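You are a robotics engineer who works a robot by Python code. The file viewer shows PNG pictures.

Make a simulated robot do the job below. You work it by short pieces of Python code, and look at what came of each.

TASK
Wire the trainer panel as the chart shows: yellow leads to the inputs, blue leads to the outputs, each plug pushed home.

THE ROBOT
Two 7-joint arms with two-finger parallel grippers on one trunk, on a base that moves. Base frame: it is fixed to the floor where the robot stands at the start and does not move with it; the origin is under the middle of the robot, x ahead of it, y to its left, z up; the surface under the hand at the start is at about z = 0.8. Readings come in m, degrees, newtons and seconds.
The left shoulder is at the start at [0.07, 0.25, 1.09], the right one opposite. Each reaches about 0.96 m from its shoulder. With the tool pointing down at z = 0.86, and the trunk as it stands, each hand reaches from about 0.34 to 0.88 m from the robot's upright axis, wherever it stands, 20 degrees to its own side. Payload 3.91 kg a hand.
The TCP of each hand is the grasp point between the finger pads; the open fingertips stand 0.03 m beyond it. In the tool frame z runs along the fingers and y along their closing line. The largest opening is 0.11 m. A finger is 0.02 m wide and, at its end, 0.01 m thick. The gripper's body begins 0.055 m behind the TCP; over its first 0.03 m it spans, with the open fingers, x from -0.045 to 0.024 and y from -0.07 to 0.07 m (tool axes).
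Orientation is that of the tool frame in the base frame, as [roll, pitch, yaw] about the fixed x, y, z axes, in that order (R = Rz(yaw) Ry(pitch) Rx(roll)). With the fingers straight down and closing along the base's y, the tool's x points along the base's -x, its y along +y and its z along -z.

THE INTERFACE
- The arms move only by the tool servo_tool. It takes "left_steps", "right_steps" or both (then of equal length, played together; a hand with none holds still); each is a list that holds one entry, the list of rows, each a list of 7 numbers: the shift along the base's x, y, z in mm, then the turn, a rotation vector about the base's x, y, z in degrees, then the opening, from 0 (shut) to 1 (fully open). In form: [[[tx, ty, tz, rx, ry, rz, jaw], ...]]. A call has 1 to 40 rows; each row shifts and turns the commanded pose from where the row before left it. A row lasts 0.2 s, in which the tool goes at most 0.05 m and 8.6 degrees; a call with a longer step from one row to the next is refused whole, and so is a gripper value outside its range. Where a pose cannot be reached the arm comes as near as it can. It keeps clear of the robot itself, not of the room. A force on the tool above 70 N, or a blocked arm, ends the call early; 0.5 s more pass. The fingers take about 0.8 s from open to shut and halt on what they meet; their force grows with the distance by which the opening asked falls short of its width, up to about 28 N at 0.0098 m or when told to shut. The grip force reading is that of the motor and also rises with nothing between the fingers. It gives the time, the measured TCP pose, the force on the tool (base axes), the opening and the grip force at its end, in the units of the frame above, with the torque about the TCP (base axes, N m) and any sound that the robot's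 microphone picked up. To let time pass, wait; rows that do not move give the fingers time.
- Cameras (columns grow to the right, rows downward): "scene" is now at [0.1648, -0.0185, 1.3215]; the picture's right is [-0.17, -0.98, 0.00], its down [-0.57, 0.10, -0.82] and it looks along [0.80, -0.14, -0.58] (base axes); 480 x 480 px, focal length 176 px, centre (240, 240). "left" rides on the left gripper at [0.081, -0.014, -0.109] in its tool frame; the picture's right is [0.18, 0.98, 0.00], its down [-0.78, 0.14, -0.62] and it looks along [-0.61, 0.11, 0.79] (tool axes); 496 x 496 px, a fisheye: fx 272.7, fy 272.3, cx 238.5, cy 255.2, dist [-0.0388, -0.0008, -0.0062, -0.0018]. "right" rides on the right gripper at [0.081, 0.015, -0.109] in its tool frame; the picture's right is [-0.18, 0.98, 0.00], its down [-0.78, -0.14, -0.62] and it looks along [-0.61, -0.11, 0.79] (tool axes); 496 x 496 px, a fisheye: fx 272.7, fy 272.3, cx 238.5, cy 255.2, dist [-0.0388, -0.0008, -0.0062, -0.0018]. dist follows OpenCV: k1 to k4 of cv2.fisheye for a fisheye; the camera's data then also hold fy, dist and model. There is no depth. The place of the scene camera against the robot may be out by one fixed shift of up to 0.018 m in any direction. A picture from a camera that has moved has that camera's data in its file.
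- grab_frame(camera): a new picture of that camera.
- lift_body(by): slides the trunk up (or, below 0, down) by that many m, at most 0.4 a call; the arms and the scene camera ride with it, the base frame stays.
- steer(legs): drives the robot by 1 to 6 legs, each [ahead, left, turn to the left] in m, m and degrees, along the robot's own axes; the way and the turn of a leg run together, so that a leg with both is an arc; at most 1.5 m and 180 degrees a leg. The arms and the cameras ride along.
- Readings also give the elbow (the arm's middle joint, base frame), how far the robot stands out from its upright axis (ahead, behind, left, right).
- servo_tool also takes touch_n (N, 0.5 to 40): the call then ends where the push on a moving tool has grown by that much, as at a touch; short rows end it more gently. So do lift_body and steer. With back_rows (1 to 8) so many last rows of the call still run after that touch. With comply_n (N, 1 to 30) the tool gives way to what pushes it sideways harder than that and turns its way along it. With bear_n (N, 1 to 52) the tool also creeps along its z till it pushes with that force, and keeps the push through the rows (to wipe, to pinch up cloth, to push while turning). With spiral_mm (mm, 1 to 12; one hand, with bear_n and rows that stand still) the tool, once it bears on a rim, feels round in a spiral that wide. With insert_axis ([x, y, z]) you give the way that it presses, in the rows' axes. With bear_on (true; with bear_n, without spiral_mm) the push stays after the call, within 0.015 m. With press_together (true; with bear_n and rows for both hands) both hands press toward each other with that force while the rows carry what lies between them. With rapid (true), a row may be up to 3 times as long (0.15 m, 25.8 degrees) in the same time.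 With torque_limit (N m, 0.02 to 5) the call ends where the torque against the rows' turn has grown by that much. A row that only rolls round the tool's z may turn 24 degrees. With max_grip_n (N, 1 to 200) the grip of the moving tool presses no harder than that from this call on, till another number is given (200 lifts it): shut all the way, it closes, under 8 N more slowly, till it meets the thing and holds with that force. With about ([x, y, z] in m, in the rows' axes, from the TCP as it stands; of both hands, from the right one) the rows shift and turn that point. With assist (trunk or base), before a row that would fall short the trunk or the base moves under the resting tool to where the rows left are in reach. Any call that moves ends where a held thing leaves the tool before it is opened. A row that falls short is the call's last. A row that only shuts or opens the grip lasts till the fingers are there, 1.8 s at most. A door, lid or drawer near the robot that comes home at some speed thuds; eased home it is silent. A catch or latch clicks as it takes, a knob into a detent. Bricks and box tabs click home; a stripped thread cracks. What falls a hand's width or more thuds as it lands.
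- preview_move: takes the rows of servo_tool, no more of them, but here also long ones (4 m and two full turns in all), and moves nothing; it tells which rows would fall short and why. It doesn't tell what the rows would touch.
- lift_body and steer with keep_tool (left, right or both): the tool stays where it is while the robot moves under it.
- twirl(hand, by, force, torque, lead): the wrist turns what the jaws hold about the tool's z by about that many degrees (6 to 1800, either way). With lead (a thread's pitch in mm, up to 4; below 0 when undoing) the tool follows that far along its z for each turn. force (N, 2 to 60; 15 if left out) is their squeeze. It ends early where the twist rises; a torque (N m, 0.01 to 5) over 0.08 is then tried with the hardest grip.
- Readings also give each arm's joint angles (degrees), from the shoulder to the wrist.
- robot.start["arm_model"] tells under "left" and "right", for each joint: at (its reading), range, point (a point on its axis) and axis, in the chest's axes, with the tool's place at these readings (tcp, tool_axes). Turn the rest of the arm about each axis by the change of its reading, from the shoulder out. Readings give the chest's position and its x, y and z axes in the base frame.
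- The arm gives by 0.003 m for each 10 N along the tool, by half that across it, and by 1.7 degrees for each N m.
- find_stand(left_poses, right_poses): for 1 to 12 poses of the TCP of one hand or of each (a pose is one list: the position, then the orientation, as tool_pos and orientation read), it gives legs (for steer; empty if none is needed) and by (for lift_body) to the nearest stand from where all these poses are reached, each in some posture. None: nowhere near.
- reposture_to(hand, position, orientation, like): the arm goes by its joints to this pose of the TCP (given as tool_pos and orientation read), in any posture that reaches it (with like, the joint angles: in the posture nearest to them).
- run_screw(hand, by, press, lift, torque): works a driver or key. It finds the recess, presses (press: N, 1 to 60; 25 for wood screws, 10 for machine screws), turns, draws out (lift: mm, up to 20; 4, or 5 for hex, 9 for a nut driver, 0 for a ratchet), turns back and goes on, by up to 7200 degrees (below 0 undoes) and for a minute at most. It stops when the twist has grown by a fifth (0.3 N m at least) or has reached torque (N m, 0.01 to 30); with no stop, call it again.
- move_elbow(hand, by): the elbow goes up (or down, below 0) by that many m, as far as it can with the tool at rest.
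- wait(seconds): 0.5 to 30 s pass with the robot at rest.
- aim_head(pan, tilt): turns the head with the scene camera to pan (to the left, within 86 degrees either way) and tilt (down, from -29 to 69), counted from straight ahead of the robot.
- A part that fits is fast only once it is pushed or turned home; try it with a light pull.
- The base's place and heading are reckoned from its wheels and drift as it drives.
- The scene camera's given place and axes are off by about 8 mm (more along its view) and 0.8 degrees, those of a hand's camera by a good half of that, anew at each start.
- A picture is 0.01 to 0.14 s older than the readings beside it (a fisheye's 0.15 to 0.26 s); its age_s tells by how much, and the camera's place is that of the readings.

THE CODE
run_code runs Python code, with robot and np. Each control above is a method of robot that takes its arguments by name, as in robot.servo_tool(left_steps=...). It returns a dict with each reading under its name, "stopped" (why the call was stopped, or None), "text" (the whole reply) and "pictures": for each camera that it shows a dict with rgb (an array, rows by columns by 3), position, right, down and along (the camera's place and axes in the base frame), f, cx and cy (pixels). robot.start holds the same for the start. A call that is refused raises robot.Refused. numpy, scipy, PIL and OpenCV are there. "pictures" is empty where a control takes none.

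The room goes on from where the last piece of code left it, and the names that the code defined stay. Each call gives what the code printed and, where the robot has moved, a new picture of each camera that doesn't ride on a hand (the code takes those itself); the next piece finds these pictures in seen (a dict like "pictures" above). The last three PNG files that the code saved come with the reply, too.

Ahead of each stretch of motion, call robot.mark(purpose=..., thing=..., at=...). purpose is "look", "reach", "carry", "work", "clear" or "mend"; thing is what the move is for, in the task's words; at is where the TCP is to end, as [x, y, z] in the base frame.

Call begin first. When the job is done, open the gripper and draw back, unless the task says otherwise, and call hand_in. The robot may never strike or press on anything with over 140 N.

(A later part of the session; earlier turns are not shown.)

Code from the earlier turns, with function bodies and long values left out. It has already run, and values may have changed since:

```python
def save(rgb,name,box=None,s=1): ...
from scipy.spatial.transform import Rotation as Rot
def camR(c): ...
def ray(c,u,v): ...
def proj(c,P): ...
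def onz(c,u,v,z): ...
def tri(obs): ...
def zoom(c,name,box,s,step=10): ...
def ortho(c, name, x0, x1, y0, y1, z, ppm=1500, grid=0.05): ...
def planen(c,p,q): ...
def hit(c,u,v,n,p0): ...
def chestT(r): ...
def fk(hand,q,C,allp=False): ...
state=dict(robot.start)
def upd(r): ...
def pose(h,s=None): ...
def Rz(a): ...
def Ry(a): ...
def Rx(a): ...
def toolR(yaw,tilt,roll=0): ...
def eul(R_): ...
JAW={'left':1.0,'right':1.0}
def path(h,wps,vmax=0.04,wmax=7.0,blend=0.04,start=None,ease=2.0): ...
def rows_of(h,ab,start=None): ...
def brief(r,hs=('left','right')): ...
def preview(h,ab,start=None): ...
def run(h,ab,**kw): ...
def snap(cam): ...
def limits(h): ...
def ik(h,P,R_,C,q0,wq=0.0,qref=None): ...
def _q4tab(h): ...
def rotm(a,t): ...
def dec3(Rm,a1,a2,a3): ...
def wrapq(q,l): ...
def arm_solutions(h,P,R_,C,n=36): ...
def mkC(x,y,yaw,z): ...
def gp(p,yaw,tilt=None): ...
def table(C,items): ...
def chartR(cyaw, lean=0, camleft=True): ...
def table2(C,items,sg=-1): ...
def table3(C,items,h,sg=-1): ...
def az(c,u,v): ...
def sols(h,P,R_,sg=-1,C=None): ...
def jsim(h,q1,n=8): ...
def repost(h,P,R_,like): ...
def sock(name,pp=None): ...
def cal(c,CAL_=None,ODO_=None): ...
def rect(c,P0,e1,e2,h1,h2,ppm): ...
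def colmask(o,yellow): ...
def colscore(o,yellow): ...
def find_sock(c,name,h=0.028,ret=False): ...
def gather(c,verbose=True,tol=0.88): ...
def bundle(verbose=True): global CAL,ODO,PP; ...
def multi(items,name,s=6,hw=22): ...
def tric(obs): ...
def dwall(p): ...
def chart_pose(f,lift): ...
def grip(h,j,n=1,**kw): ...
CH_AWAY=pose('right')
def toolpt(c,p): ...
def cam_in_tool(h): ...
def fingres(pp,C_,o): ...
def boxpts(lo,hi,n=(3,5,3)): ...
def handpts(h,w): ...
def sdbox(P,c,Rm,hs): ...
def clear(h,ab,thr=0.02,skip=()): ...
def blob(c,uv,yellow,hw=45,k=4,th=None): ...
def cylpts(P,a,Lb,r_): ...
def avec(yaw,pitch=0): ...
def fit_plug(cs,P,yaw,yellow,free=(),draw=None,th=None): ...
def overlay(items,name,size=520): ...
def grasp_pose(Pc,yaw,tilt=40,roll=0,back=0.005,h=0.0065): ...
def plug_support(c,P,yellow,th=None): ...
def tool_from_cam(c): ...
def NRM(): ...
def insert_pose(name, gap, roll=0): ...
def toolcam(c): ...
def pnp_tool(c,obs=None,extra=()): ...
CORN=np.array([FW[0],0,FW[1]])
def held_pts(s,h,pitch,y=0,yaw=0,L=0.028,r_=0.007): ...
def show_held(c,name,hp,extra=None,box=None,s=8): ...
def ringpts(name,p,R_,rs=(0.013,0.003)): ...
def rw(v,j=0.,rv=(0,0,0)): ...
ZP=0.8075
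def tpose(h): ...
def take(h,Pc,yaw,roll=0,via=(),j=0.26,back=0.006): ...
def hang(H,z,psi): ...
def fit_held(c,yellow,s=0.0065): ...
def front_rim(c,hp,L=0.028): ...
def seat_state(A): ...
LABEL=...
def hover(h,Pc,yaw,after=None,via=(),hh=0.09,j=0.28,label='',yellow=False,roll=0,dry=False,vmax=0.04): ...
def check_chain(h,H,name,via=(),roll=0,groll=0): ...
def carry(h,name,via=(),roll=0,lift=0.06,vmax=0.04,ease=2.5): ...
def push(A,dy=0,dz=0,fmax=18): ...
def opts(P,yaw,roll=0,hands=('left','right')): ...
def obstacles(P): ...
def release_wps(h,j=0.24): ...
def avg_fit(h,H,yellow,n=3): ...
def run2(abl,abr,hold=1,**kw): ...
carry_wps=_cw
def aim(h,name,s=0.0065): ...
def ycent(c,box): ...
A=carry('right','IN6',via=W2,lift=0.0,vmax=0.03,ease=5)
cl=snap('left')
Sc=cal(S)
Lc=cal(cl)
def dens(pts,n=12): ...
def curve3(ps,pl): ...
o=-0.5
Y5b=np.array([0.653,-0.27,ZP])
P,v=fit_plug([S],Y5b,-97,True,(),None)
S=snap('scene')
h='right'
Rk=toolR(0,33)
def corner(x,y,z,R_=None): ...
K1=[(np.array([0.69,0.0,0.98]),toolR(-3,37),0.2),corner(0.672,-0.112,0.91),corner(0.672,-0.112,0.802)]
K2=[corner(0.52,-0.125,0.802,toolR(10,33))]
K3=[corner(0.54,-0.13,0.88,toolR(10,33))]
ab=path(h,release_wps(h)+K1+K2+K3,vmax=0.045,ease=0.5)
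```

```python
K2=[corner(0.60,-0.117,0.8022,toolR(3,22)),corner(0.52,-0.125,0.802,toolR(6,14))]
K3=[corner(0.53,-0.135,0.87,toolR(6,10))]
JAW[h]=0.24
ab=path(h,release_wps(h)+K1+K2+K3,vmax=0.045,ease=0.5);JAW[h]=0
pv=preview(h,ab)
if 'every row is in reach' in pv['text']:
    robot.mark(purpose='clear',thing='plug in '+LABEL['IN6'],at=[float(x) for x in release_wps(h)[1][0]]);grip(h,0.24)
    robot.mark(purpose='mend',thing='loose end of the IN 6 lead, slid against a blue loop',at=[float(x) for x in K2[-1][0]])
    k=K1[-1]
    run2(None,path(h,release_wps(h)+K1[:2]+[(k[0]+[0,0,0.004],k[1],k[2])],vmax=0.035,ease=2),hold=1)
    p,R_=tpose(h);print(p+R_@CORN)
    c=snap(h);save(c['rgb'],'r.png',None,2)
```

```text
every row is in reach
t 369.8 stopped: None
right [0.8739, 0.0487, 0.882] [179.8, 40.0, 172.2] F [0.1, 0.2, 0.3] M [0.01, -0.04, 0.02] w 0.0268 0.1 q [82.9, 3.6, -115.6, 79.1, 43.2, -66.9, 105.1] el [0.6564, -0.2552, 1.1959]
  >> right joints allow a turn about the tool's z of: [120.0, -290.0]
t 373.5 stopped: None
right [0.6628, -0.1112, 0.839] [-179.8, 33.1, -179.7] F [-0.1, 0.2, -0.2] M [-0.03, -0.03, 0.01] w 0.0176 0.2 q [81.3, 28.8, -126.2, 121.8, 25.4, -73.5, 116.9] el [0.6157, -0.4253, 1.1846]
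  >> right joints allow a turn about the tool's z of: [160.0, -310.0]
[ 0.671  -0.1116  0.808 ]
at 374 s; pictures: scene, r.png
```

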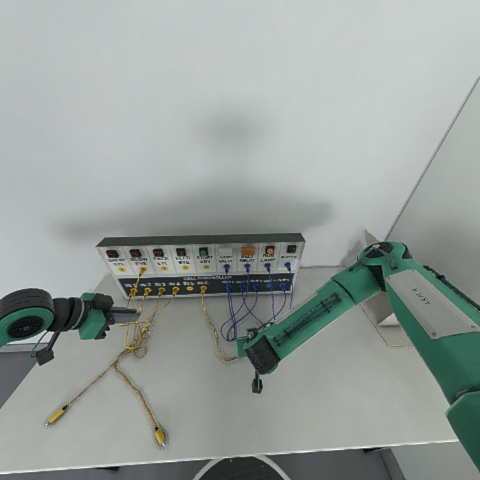

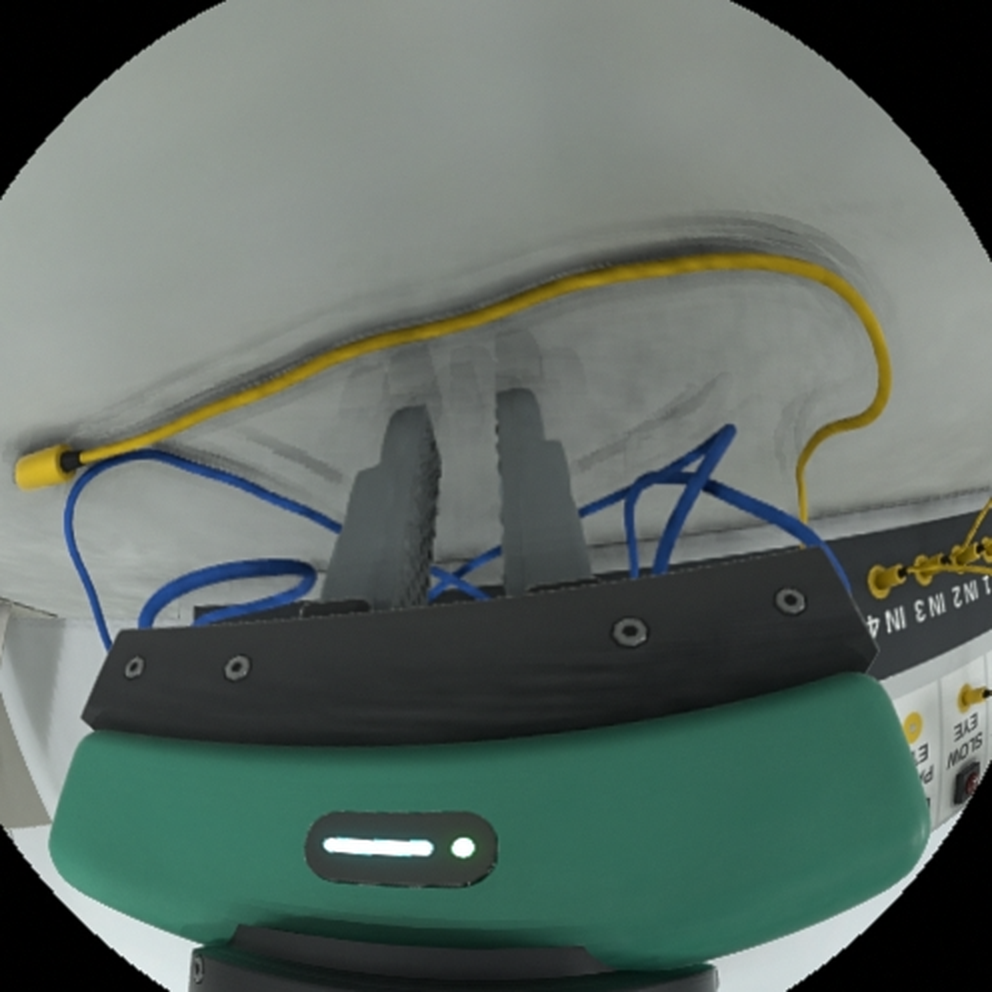

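```python
ab=path(h,[corner(0.666,-0.112,0.8012)]+[corner(0.60,-0.117,0.8016,toolR(3,22)),corner(0.52,-0.125,0.8016,toolR(6,14))],vmax=0.014,ease=1.0,start=tpose(h))
rows=rows_of(h,ab,tpose(h))
r=upd(robot.servo_tool(right_steps=[rows]));brief(r,(h,))
p,R_=tpose(h);print(p+R_@CORN)
c=snap(h);save(c['rgb'],'r.png',None,2)
cl=snap('left');save(cl['rgb'],'l.png',None,2)
```

```text
t 376.4 stopped: None
right [0.5218, -0.1245, 0.8321] [179.5, 14.2, -174.3] F [-0.4, 0.2, -0.2] M [-0.02, 0.04, 0.0] w 0.0176 0.0 q [76.9, 32.9, -126.6, 134.9, 34.7, -74.2, 112.3] el [0.5972, -0.4543, 1.1558]
  >> right joints allow a turn about the tool's z of: [170.0, -300.0]
[ 0.5196 -0.1244  0.8012]
at 377 s; pictures: scene, r.png, l.png
```

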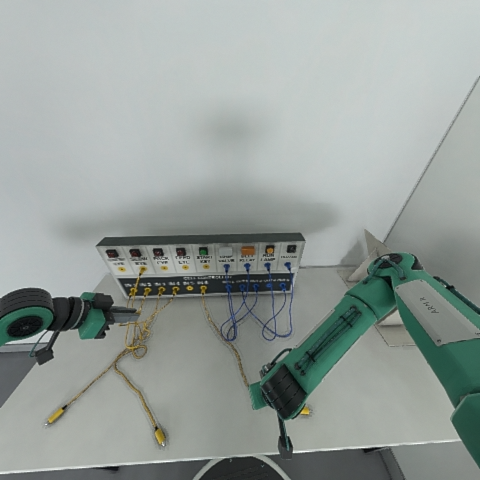

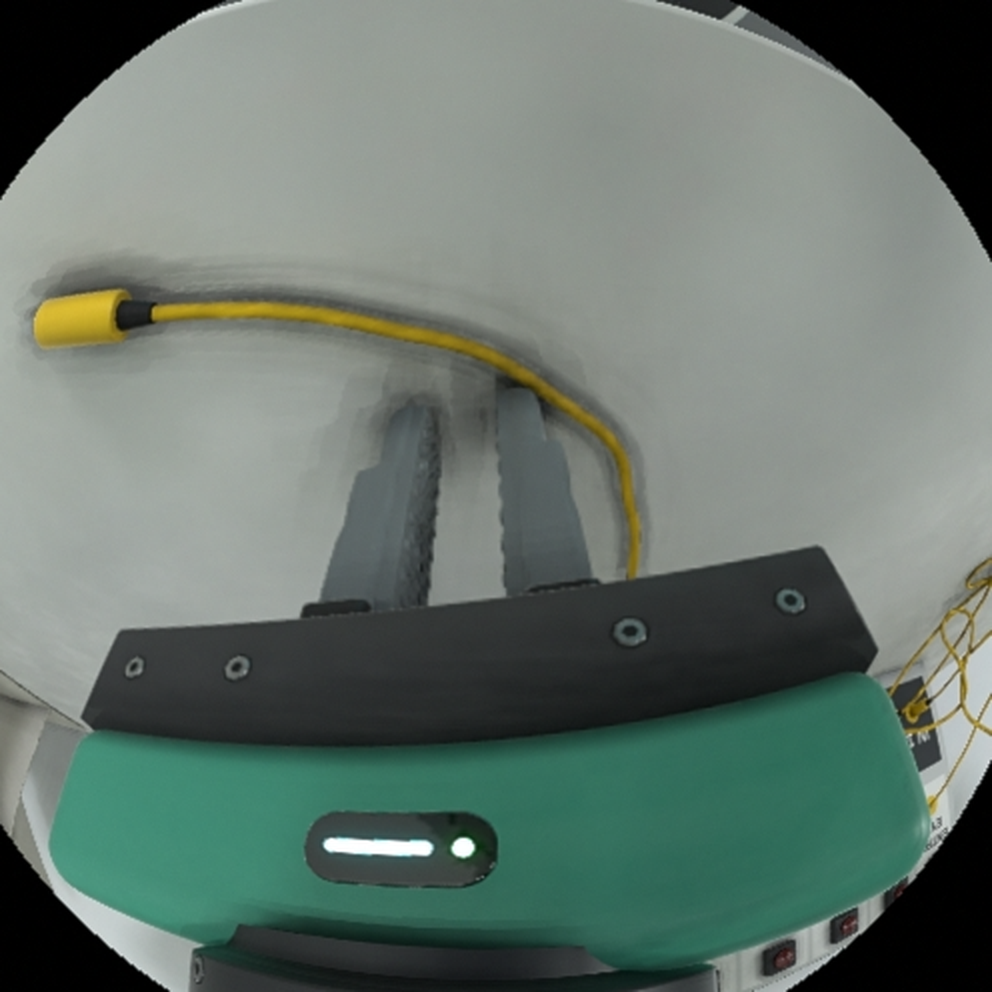

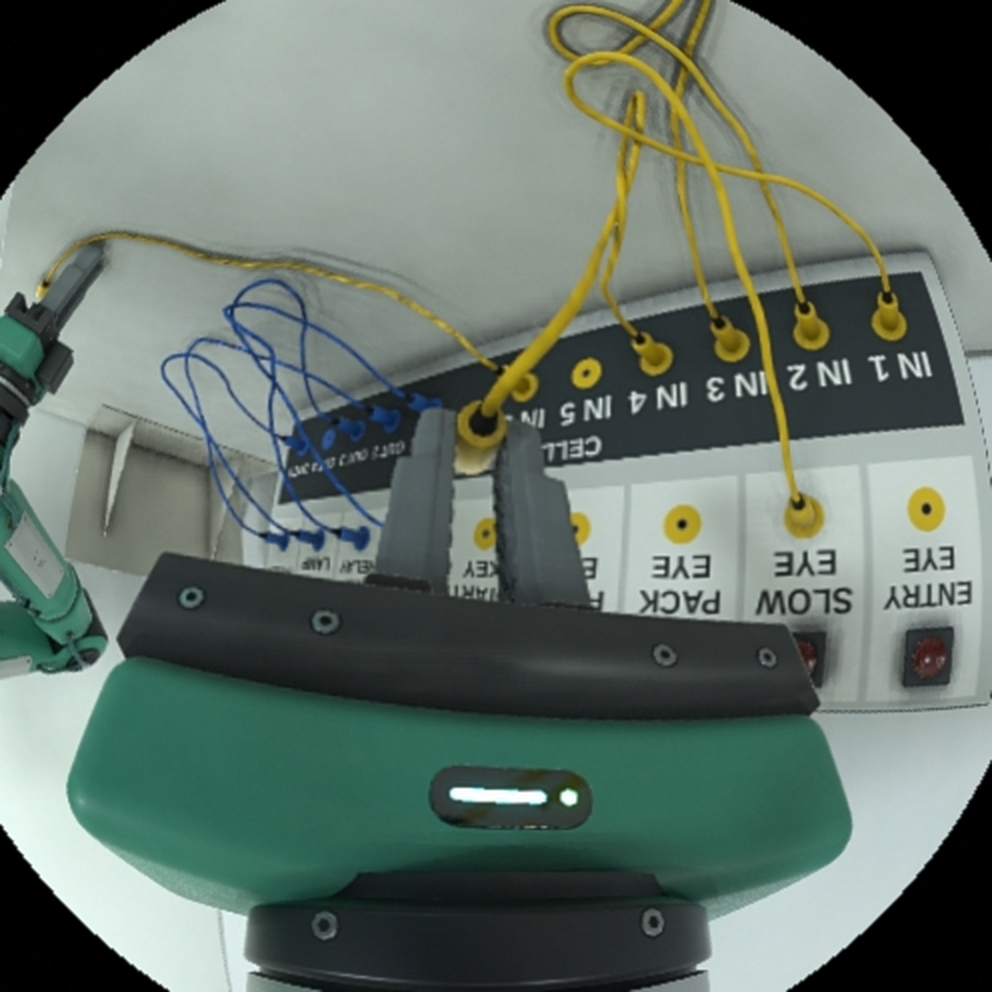

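```python
UPD=Rz(82.5)@np.array([0.5,0,0.866])
p,R_=pose('right')
abr=path('right',[(p+[0.008,0,0.06],R_,0.2),(np.array([0.62,-0.38,1.10]),Rot.from_rotvec(0.5*Rot.from_matrix(CH_AWAY[1]@R_.T).as_rotvec()).as_matrix()@R_,0.3),(CH_AWAY[0]+UPD*0.15+[-0.02,0.02,0],CH_AWAY[1],0.4),(CH_AWAY[0]+UPD*0.09,CH_AWAY[1],0.4)],vmax=0.04,ease=2.5)
clear('right',abr[2:],0.03);pv=preview('right',abr)
p,R_=pose('left');abl=path('left',carry_wps(p,R_,'START',(),0,0.0),vmax=0.025,wmax=5,ease=2.5)
clear('left',abl,0.02);pv2=preview('left',abl)
if 'every row is in reach' in pv['text'] and 'every row is in reach' in pv2['text']:
    robot.mark(purpose='carry',thing='yellow plug to '+LABEL['START'],at=[float(x) for x in abl[-1][0]])
    n=len(abr)-len(abl)
    run2([(p,R_,0)]*max(n,0)+abl,abr)
    A=aim('left','START')
```

```text
clearance(<0.03): {('finger', 'chart'): (0.0283, 18)} rows 19
every row is in reach
clearance(<0.02): {} rows 15
every row is in reach
t 382.2 stopped: None
left [0.8356, 0.0254, 1.0072] [179.7, 39.9, 172.5] F [0.3, -0.6, 0.4] M [0.01, 0.01, -0.01] w 0.0129 28.1 q [61.7, 22.3, -70.4, 104.1, 29.6, -86.1, 63.8] el [0.5982, 0.3858, 1.0788]
right [0.7612, -0.6406, 1.1082] [-149.5, 8.4, 178.0] F [0.0, -0.4, 0.1] M [0.01, 0.01, -0.02] w 0.0438 0.0 q [119.0, 74.2, -122.5, 93.4, 65.8, -88.3, 23.0] el [0.3795, -0.6294, 1.3001]
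  >> left joints allow a turn about the tool's z of: [290.0, -150.0] | right joints allow a turn about the tool's z of: [150.0, -190.0]
pnp n 5 shift [-0.7 -1.5 -0.2] [ 0.19  0.08 -0.49] res 0.5
held: score 69 h 0.0051 y 0.0001
START socket from pin tip (along,left,up) [0.0213 0.0038 0.0012] axis [ 1.     -0.0036 -0.0029] ['ENTRY', 'PACK', 'FEED', 'IN5', 'OUT4']
hole offset dy,dz (mm) [-0.05 -0.43] size [5.8 5.8]
at 382 s; pictures: scene, a.png, l.png
```

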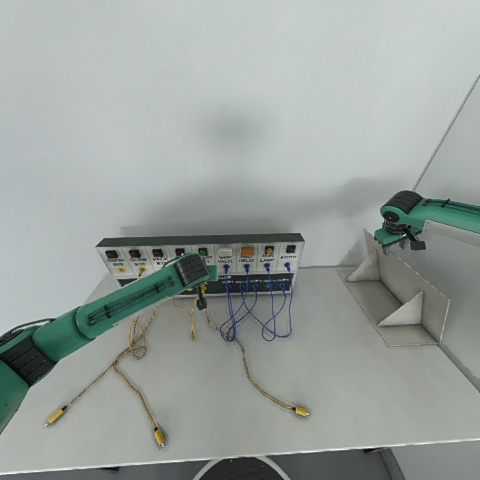

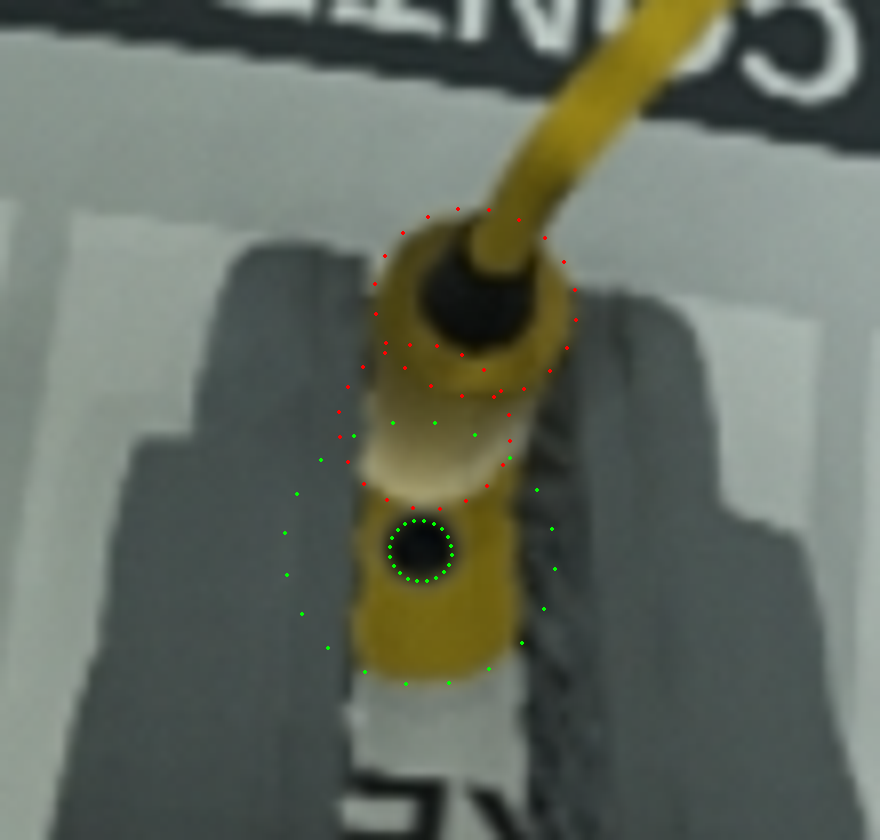

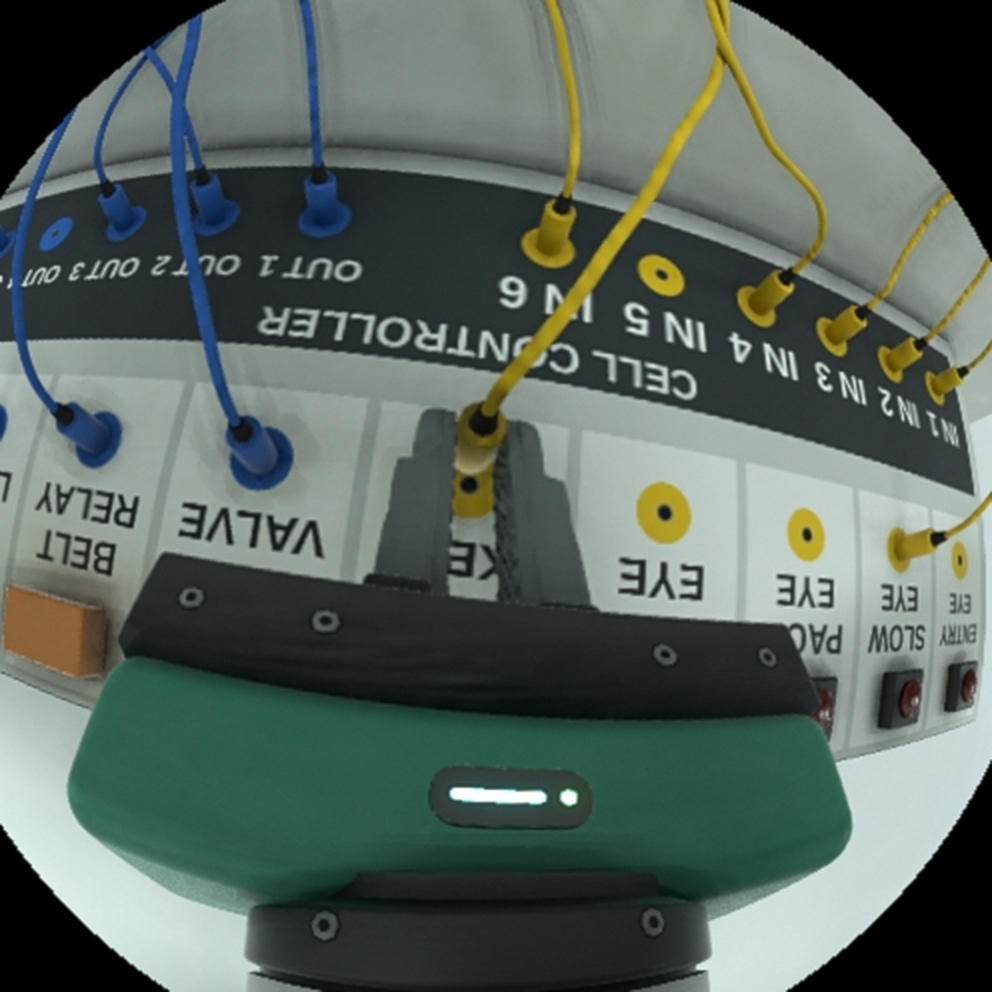

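```python
ok=push(A)
S=snap('scene');ortho(cal(S),'l.png',0.38,0.95,-0.35,0.50,ZP,1300)
```

```text
t 386.8 stopped: None
left [0.8701, 0.0261, 1.0074] [179.9, 40.1, 172.5] F [4.0, 1.7, 0.5] M [0.03, -0.08, 0.07] w 0.0129 28.0 q [62.5, 20.8, -69.2, 98.4, 30.2, -83.1, 60.5] el [0.6017, 0.3768, 1.0818]
  >> left joints allow a turn about the tool's z of: [280.0, -160.0] | a touch in row 17; it went on from row 20 | heard: snap
pnp n 4 shift [-0.8 -2.7  0.6] [ 0.06  0.07 -0.4 ] res 0.33
  socket from plug centre [0.0143 0.0002 0.0002] F (pull+,left,up) [3.7 2.2 0.5]
SEATED
at 387 s; pictures: scene, a.png, l.png
```

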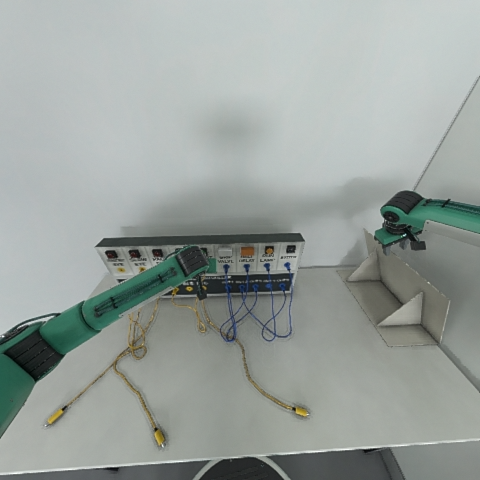

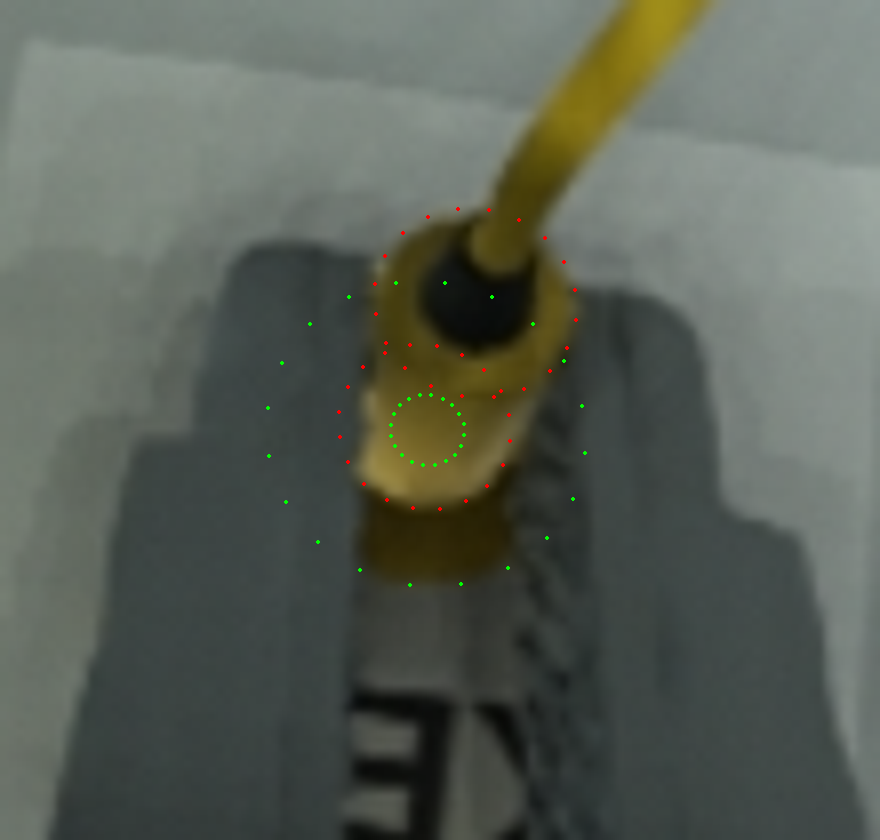

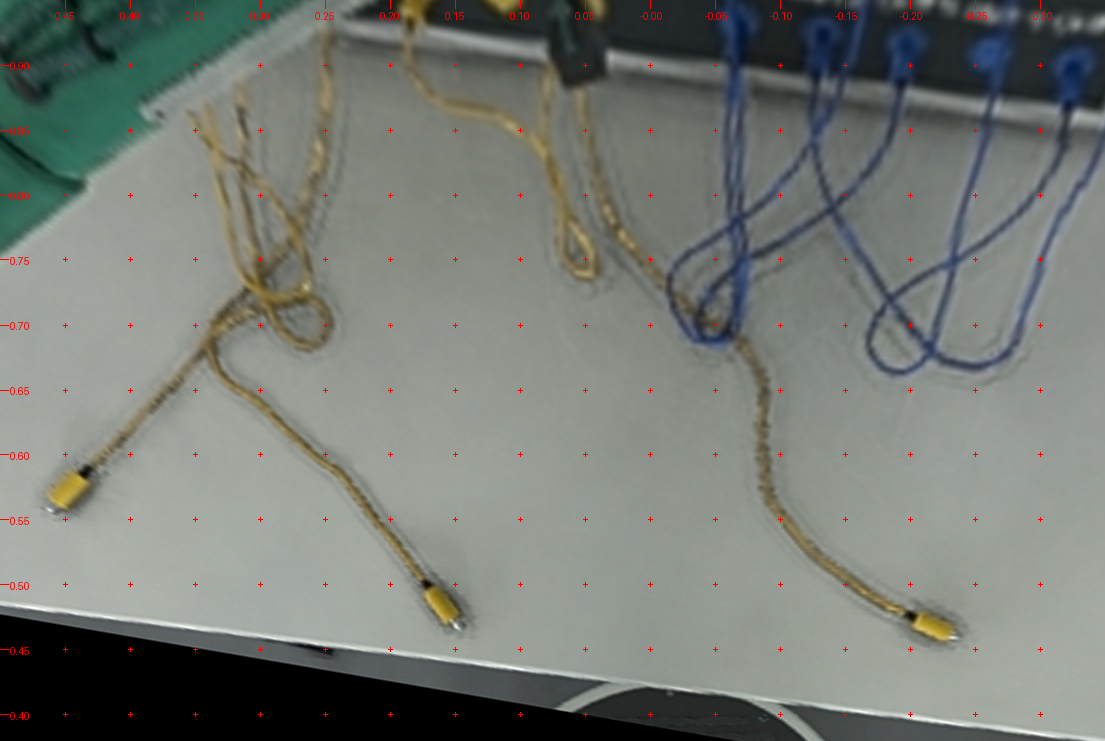

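```python
Y5b=np.array([0.467,-0.217,ZP]);P,v=fit_plug([S],Y5b,-113,True,(),None);print(P,v['yaw'])
opts(P,v['yaw'],hands=('left',));opts(np.array([0.573,0.448,ZP]),135,hands=('left',))
H5b=hover('left',P,v['yaw'],after='START',via=[(np.array([0.66,-0.02,1.04]),toolR(-45,40),0.28)],hh=0.09,yellow=True,label='free plug of the IN 6 lead')
```

```text
[ 0.4679 -0.2171  0.8075] -112.14480430519318
[ 0.468 -0.217  0.808] -112.14480430519318
    l-1 m30 [ 44   8 -91 104  57 -56 -21] el[0.54 0.28 0.96]
    l+1 m26 [  22    3  -69  104 -133   75  143] el[0.42 0.25 0.88]
[0.573 0.448 0.808] 135
    l-1 m0 [  92   52 -139  104   85  -84 -171] el[0.52 0.55 1.24]
    l+1 m22 [  82   57 -124  104 -101   92    8] el[0.49 0.57 1.21]
clearance(<0.02): {} rows 18
every row is in reach
t 388.2 stopped: None
left [0.8704, 0.0262, 1.0073] [179.6, 40.1, 172.5] F [0.5, -0.3, 0.7] M [0.0, 0.01, 0.0] w 0.0268 0.1 q [62.6, 20.8, -69.2, 98.1, 30.3, -83.0, 60.3] el [0.6034, 0.375, 1.0843]
  >> left joints allow a turn about the tool's z of: [280.0, -160.0]
t 392.7 stopped: None
left [0.4726, -0.2013, 0.921] [-179.8, 39.7, 68.1] F [-0.4, -0.3, -0.2] M [-0.01, -0.02, 0.01] w 0.0306 0.0 q [58.1, 6.0, -93.2, 113.0, 62.7, -56.8, -7.2] el [0.5987, 0.2726, 1.0406]
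  >> left joints allow a turn about the tool's z of: [320.0, -210.0]
plug [ 0.4687 -0.2156  0.8075] -114.0 rms 0.77
at 393 s; pictures: scene, l.png, a.png
```

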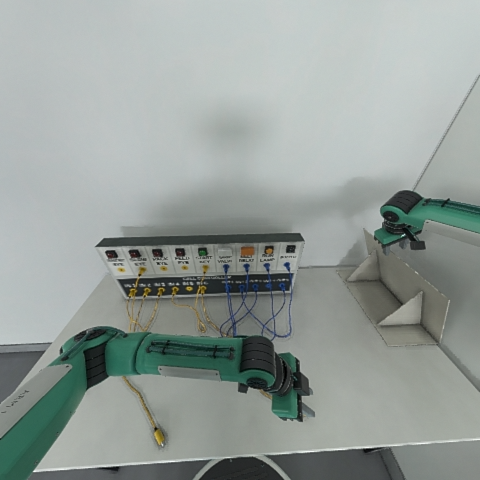

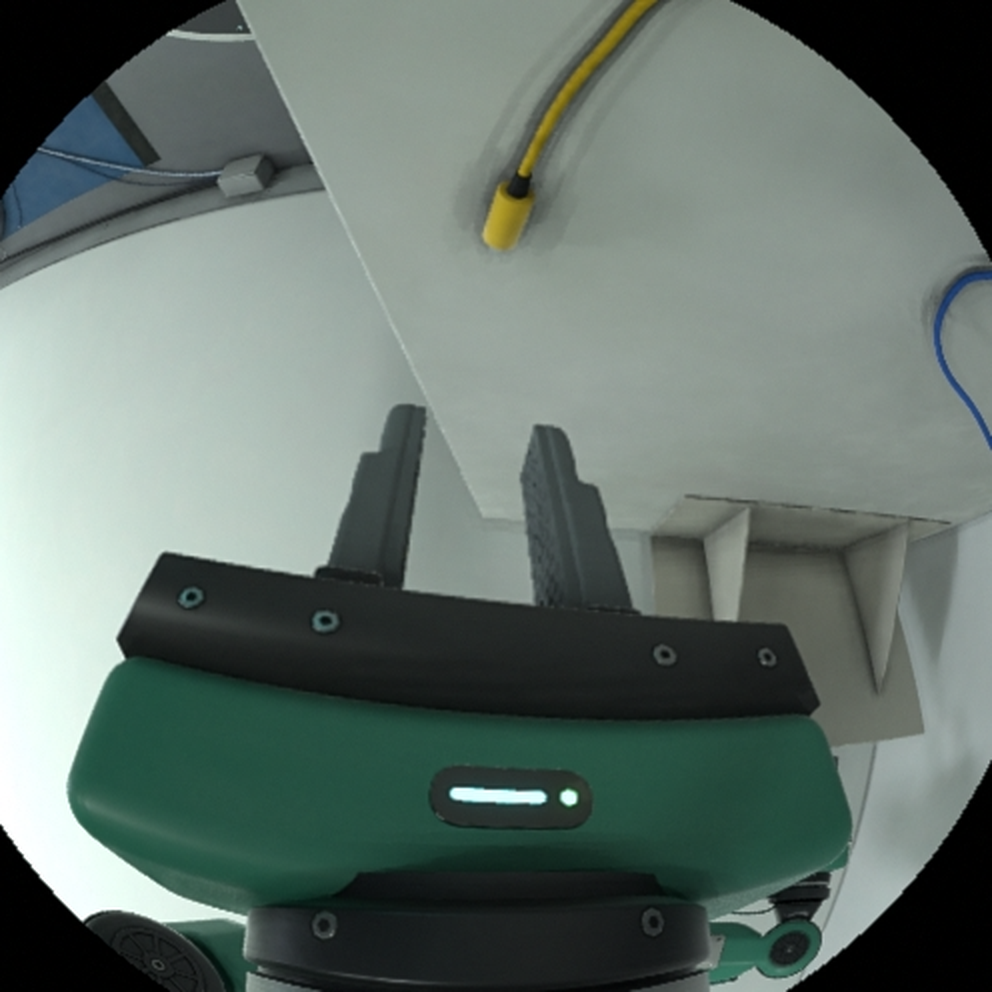

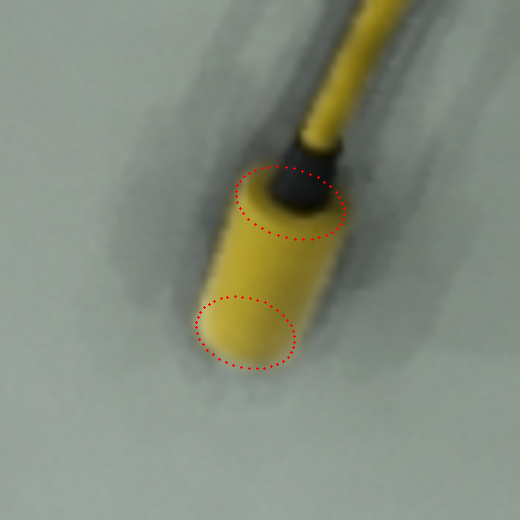

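```python
via=[(np.array([0.53,-0.02,0.90]),toolR(-100,40),0),(np.array([0.65,0.14,0.98]),toolR(-50,40),0)]
if check_chain('left',H5b,'PACK',via):
    c=take('left',*H5b)
    w=state['left_gripper_width'];print(w)
    if c is not None and 0.011<w<0.0145:
        A=carry('left','PACK',via=via,lift=0.04,vmax=0.036)
```

```text
every row is in reach
t 396.8 stopped: None
left [0.476, -0.1992, 0.8298] [-179.9, 40.3, 65.9] F [-0.7, -0.3, 0.8] M [0.01, 0.02, 0.0] w 0.0126 28.1 q [52.7, 6.8, -98.9, 103.7, 62.6, -48.5, -18.3] el [0.579, 0.2788, 1.0055]
  >> left joints allow a turn about the tool's z of: [320.0, -230.0] | a touch in row 6; it went on from row 7
corner [ 0.4712 -0.2106  0.8005] plug centre in (along,left,up) of corner [ 0.0056 -0.0003  0.007 ]
0.0126
clearance(<0.015): {} rows 23
every row is in reach
t 402.6 stopped: None
left [0.8557, 0.191, 1.0073] [179.6, 39.9, 172.7] F [-0.1, 0.7, 0.3] M [-0.01, -0.01, -0.01] w 0.0126 27.7 q [62.0, 43.9, -68.8, 108.7, 39.0, -72.9, 55.4] el [0.5301, 0.5144, 1.1131]
  >> left joints allow a turn about the tool's z of: [270.0, -180.0]
pnp n 3 shift [-0.2 -2.1  0.4] [ 0.14  0.06 -0.67] res 0.69
held: score 93 h 0.0052 y 0.0003
PACK socket from pin tip (along,left,up) [0.0229 0.0015 0.0006] axis [ 1.     -0.0062 -0.0039] ['ENTRY', 'FEED', 'IN5']
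hole offset dy,dz (mm) [-0.29 -0.3 ] size [6.2 5.8]
at 403 s; pictures: scene, a.png, l.png
```

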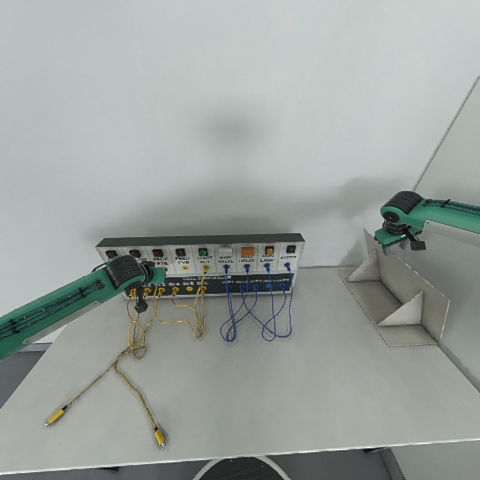

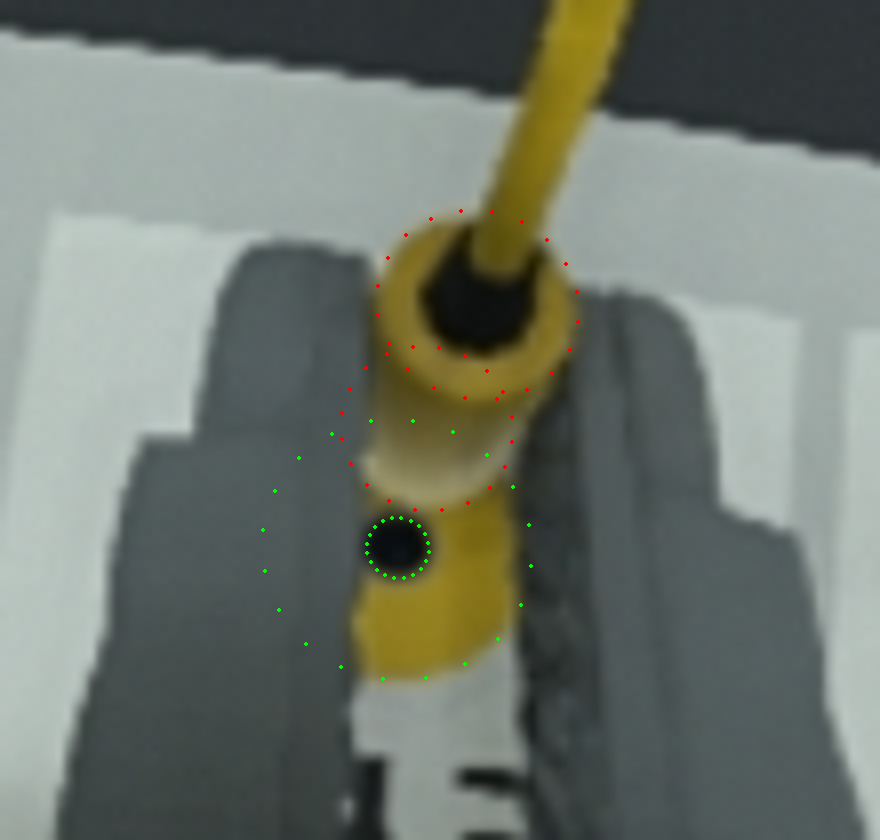

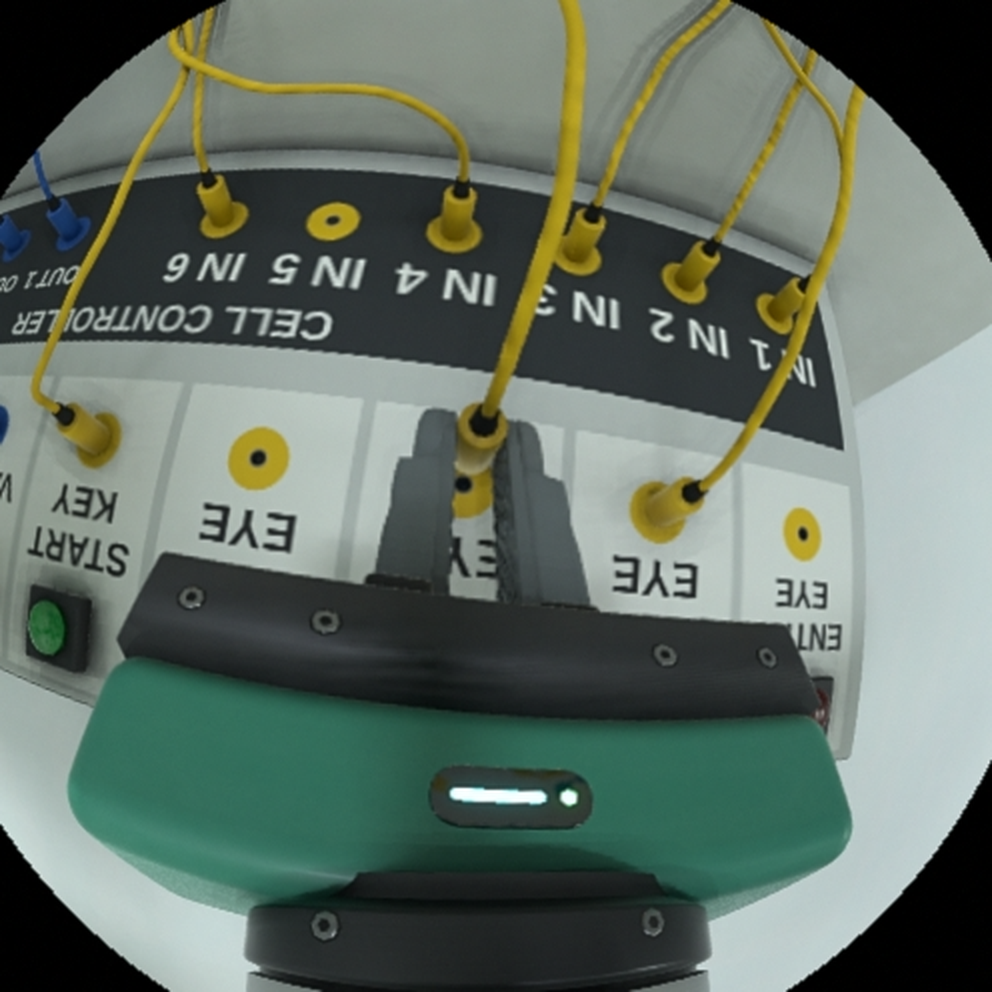

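```python
ok=push(A)
S=snap('scene');ortho(cal(S),'l.png',0.42,0.95,-0.05,0.55,ZP,1700)
```

```text
t 407.3 stopped: None
left [0.892, 0.1888, 1.0082] [179.4, 39.9, 172.1] F [1.5, 1.9, -1.0] M [0.05, 0.05, 0.1] w 0.0125 28.0 q [63.1, 40.6, -68.2, 101.9, 39.9, -71.3, 51.6] el [0.5438, 0.4976, 1.1144]
  >> left joints allow a turn about the tool's z of: [270.0, -180.0] | a touch in row 17; it went on from row 20 | heard: snap
pnp n 3 shift [-0.3 -2.7 -0.2] [ 0.06  0.09 -0.35] res 0.48
  socket from plug centre [ 0.0131 -0.0004  0.0004] F (pull+,left,up) [ 1.2  2.1 -1. ]
SEATED
at 407 s; pictures: scene, a.png, l.png
```

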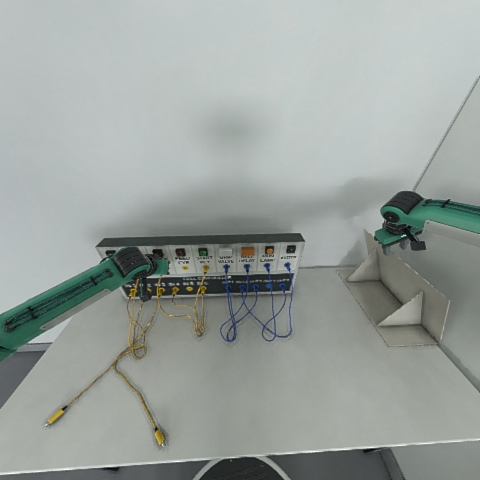

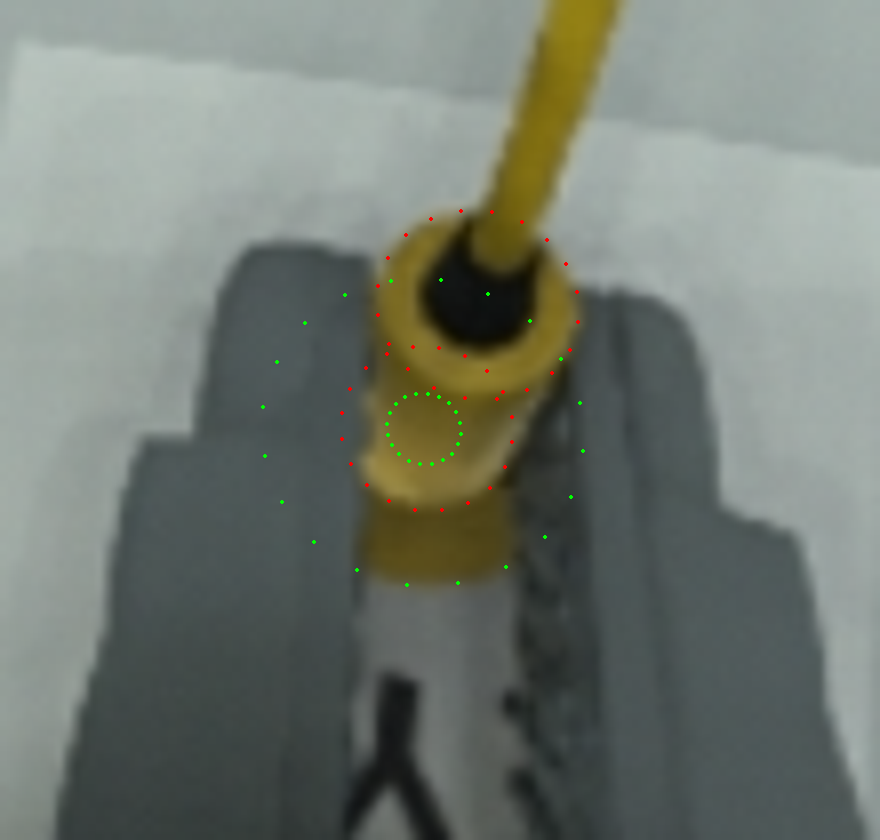

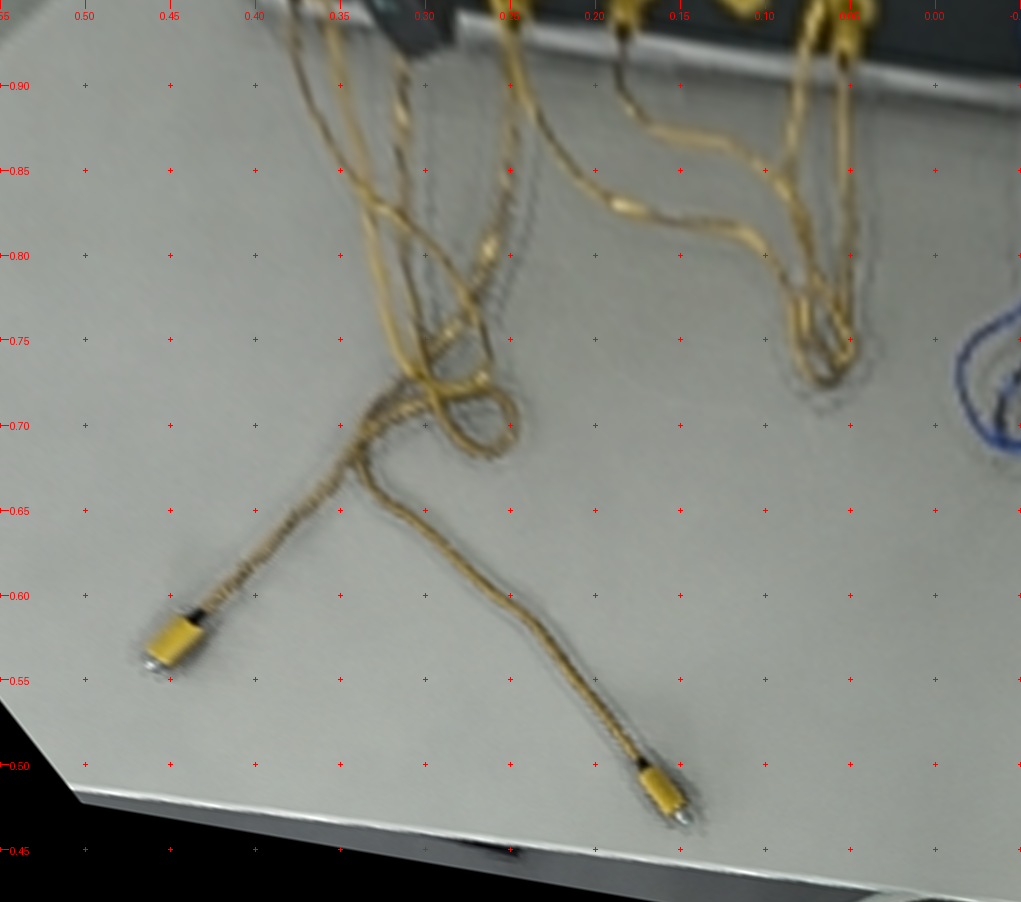

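```python
Y3b=np.array([0.485,0.16,ZP]);P,v=fit_plug([S],Y3b,-140,True,(),None);print(P,v['yaw'])
opts(P,v['yaw'],hands=('left',))
H3b=hover('left',P,v['yaw'],after='PACK',via=[(np.array([0.68,0.17,1.04]),toolR(-55,40),0.28)],hh=0.09,yellow=True,label='free plug of the IN 3 lead')
```

```text
[0.485  0.1612 0.8075] -139.939174521517
[0.485 0.161 0.808] -139.939174521517
    l-1 m25 [ 25  51 -59 118  87 -82 -87] el[0.38 0.55 1.02]
    l+1 m25 [ 25  51 -59 118 -93  82  93] el[0.38 0.55 1.02]
clearance(<0.02): {} rows 22
every row is in reach
t 408.6 stopped: None
left [0.8917, 0.1875, 1.0071] [-180.0, 39.9, 172.6] F [-0.5, 0.2, -0.9] M [0.0, 0.0, 0.0] w 0.0261 0.0 q [62.9, 40.9, -68.0, 102.1, 40.3, -71.0, 51.6] el [0.5453, 0.498, 1.115]
  >> left joints allow a turn about the tool's z of: [270.0, -180.0]
t 414.5 stopped: None
left [0.4977, 0.174, 0.9203] [179.8, 40.5, 39.9] F [0.9, 0.4, 0.5] M [-0.01, 0.01, 0.0] w 0.0304 0.0 q [51.2, 59.6, -79.1, 127.7, 100.8, -73.6, -80.7] el [0.4354, 0.5861, 1.1161]
  >> left joints allow a turn about the tool's z of: [90.0, -250.0]
plug [0.4848 0.1621 0.8075] -142.9 rms 0.81
at 415 s; pictures: scene, l.png, a.png
```

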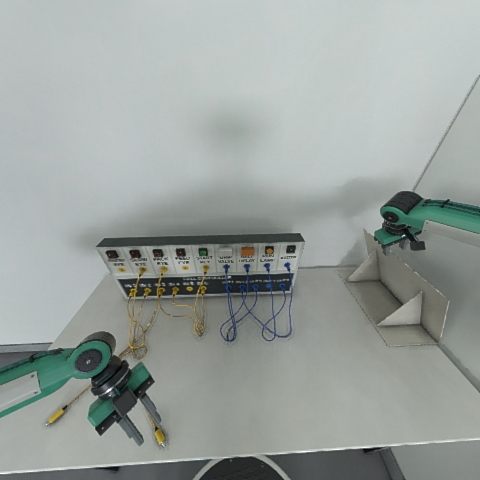

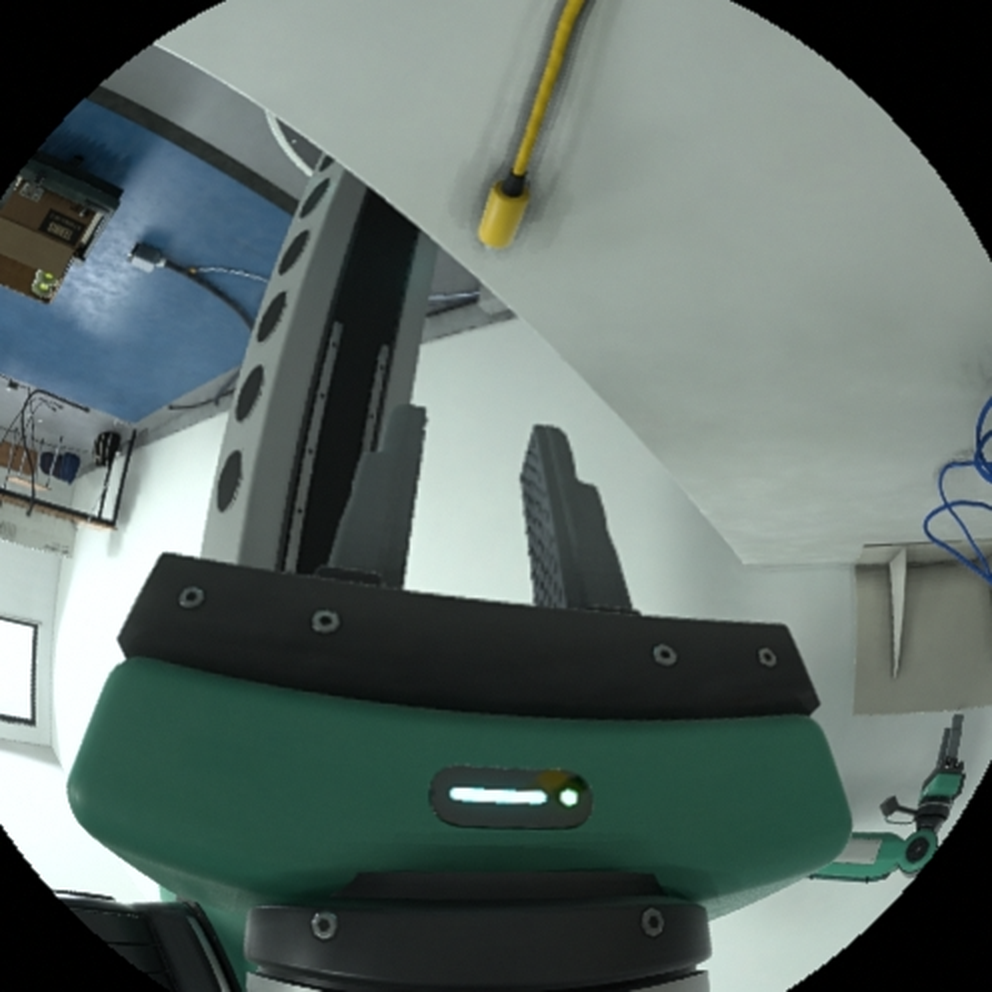

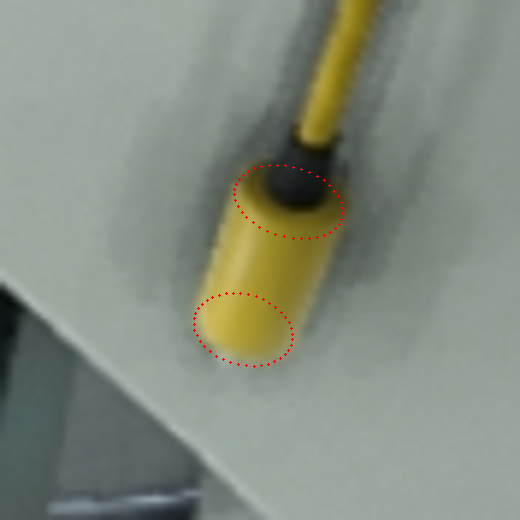

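```python
via=[(np.array([0.58,0.27,0.99]),toolR(-105,40),0),(np.array([0.71,0.365,1.03]),toolR(-45,40),0)]
if check_chain('left',H3b,'ENTRY',via):
    c=take('left',*H3b)
    w=state['left_gripper_width'];print(w)
    if c is not None and 0.011<w<0.0145:
        A=carry('left','ENTRY',via=via,lift=0.05,vmax=0.034)
```

```text
every row is in reach
t 418.8 stopped: None
left [0.4987, 0.1724, 0.83] [-179.7, 39.7, 37.7] F [0.0, 0.6, -0.6] M [0.02, -0.02, -0.02] w 0.0126 27.9 q [46.0, 55.0, -84.3, 118.3, 93.8, -70.1, -88.3] el [0.4377, 0.5663, 1.0807]
  >> left joints allow a turn about the tool's z of: [80.0, -260.0] | a touch in row 6; it went on from row 7
corner [0.4898 0.1657 0.8004] plug centre in (along,left,up) of corner [ 0.0061 -0.0001  0.0071]
0.0126
clearance(<0.015): {} rows 24
every row is in reach
t 424.5 stopped: None
left [0.8786, 0.3531, 1.0072] [179.7, 40.1, 172.0] F [-0.2, 0.6, 0.6] M [-0.01, 0.0, 0.0] w 0.0126 28.3 q [62.4, 60.0, -67.7, 102.1, 52.7, -57.4, 38.2] el [0.4566, 0.5863, 1.1547]
  >> left joints allow a turn about the tool's z of: [240.0, -210.0]
pnp n 1 shift [-1.8 -0.6 -0.1] [-0.02  0.06 -0.12] res 0.18
held: score 106 h 0.0053 y 0.0001
ENTRY socket from pin tip (along,left,up) [0.0227 0.0004 0.0006] axis [ 1.     -0.0061 -0.0002] ['IN5']
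hole offset dy,dz (mm) [ 1.77 -1.14] size [6.  5.2]
at 425 s; pictures: scene, a.png, l.png
```

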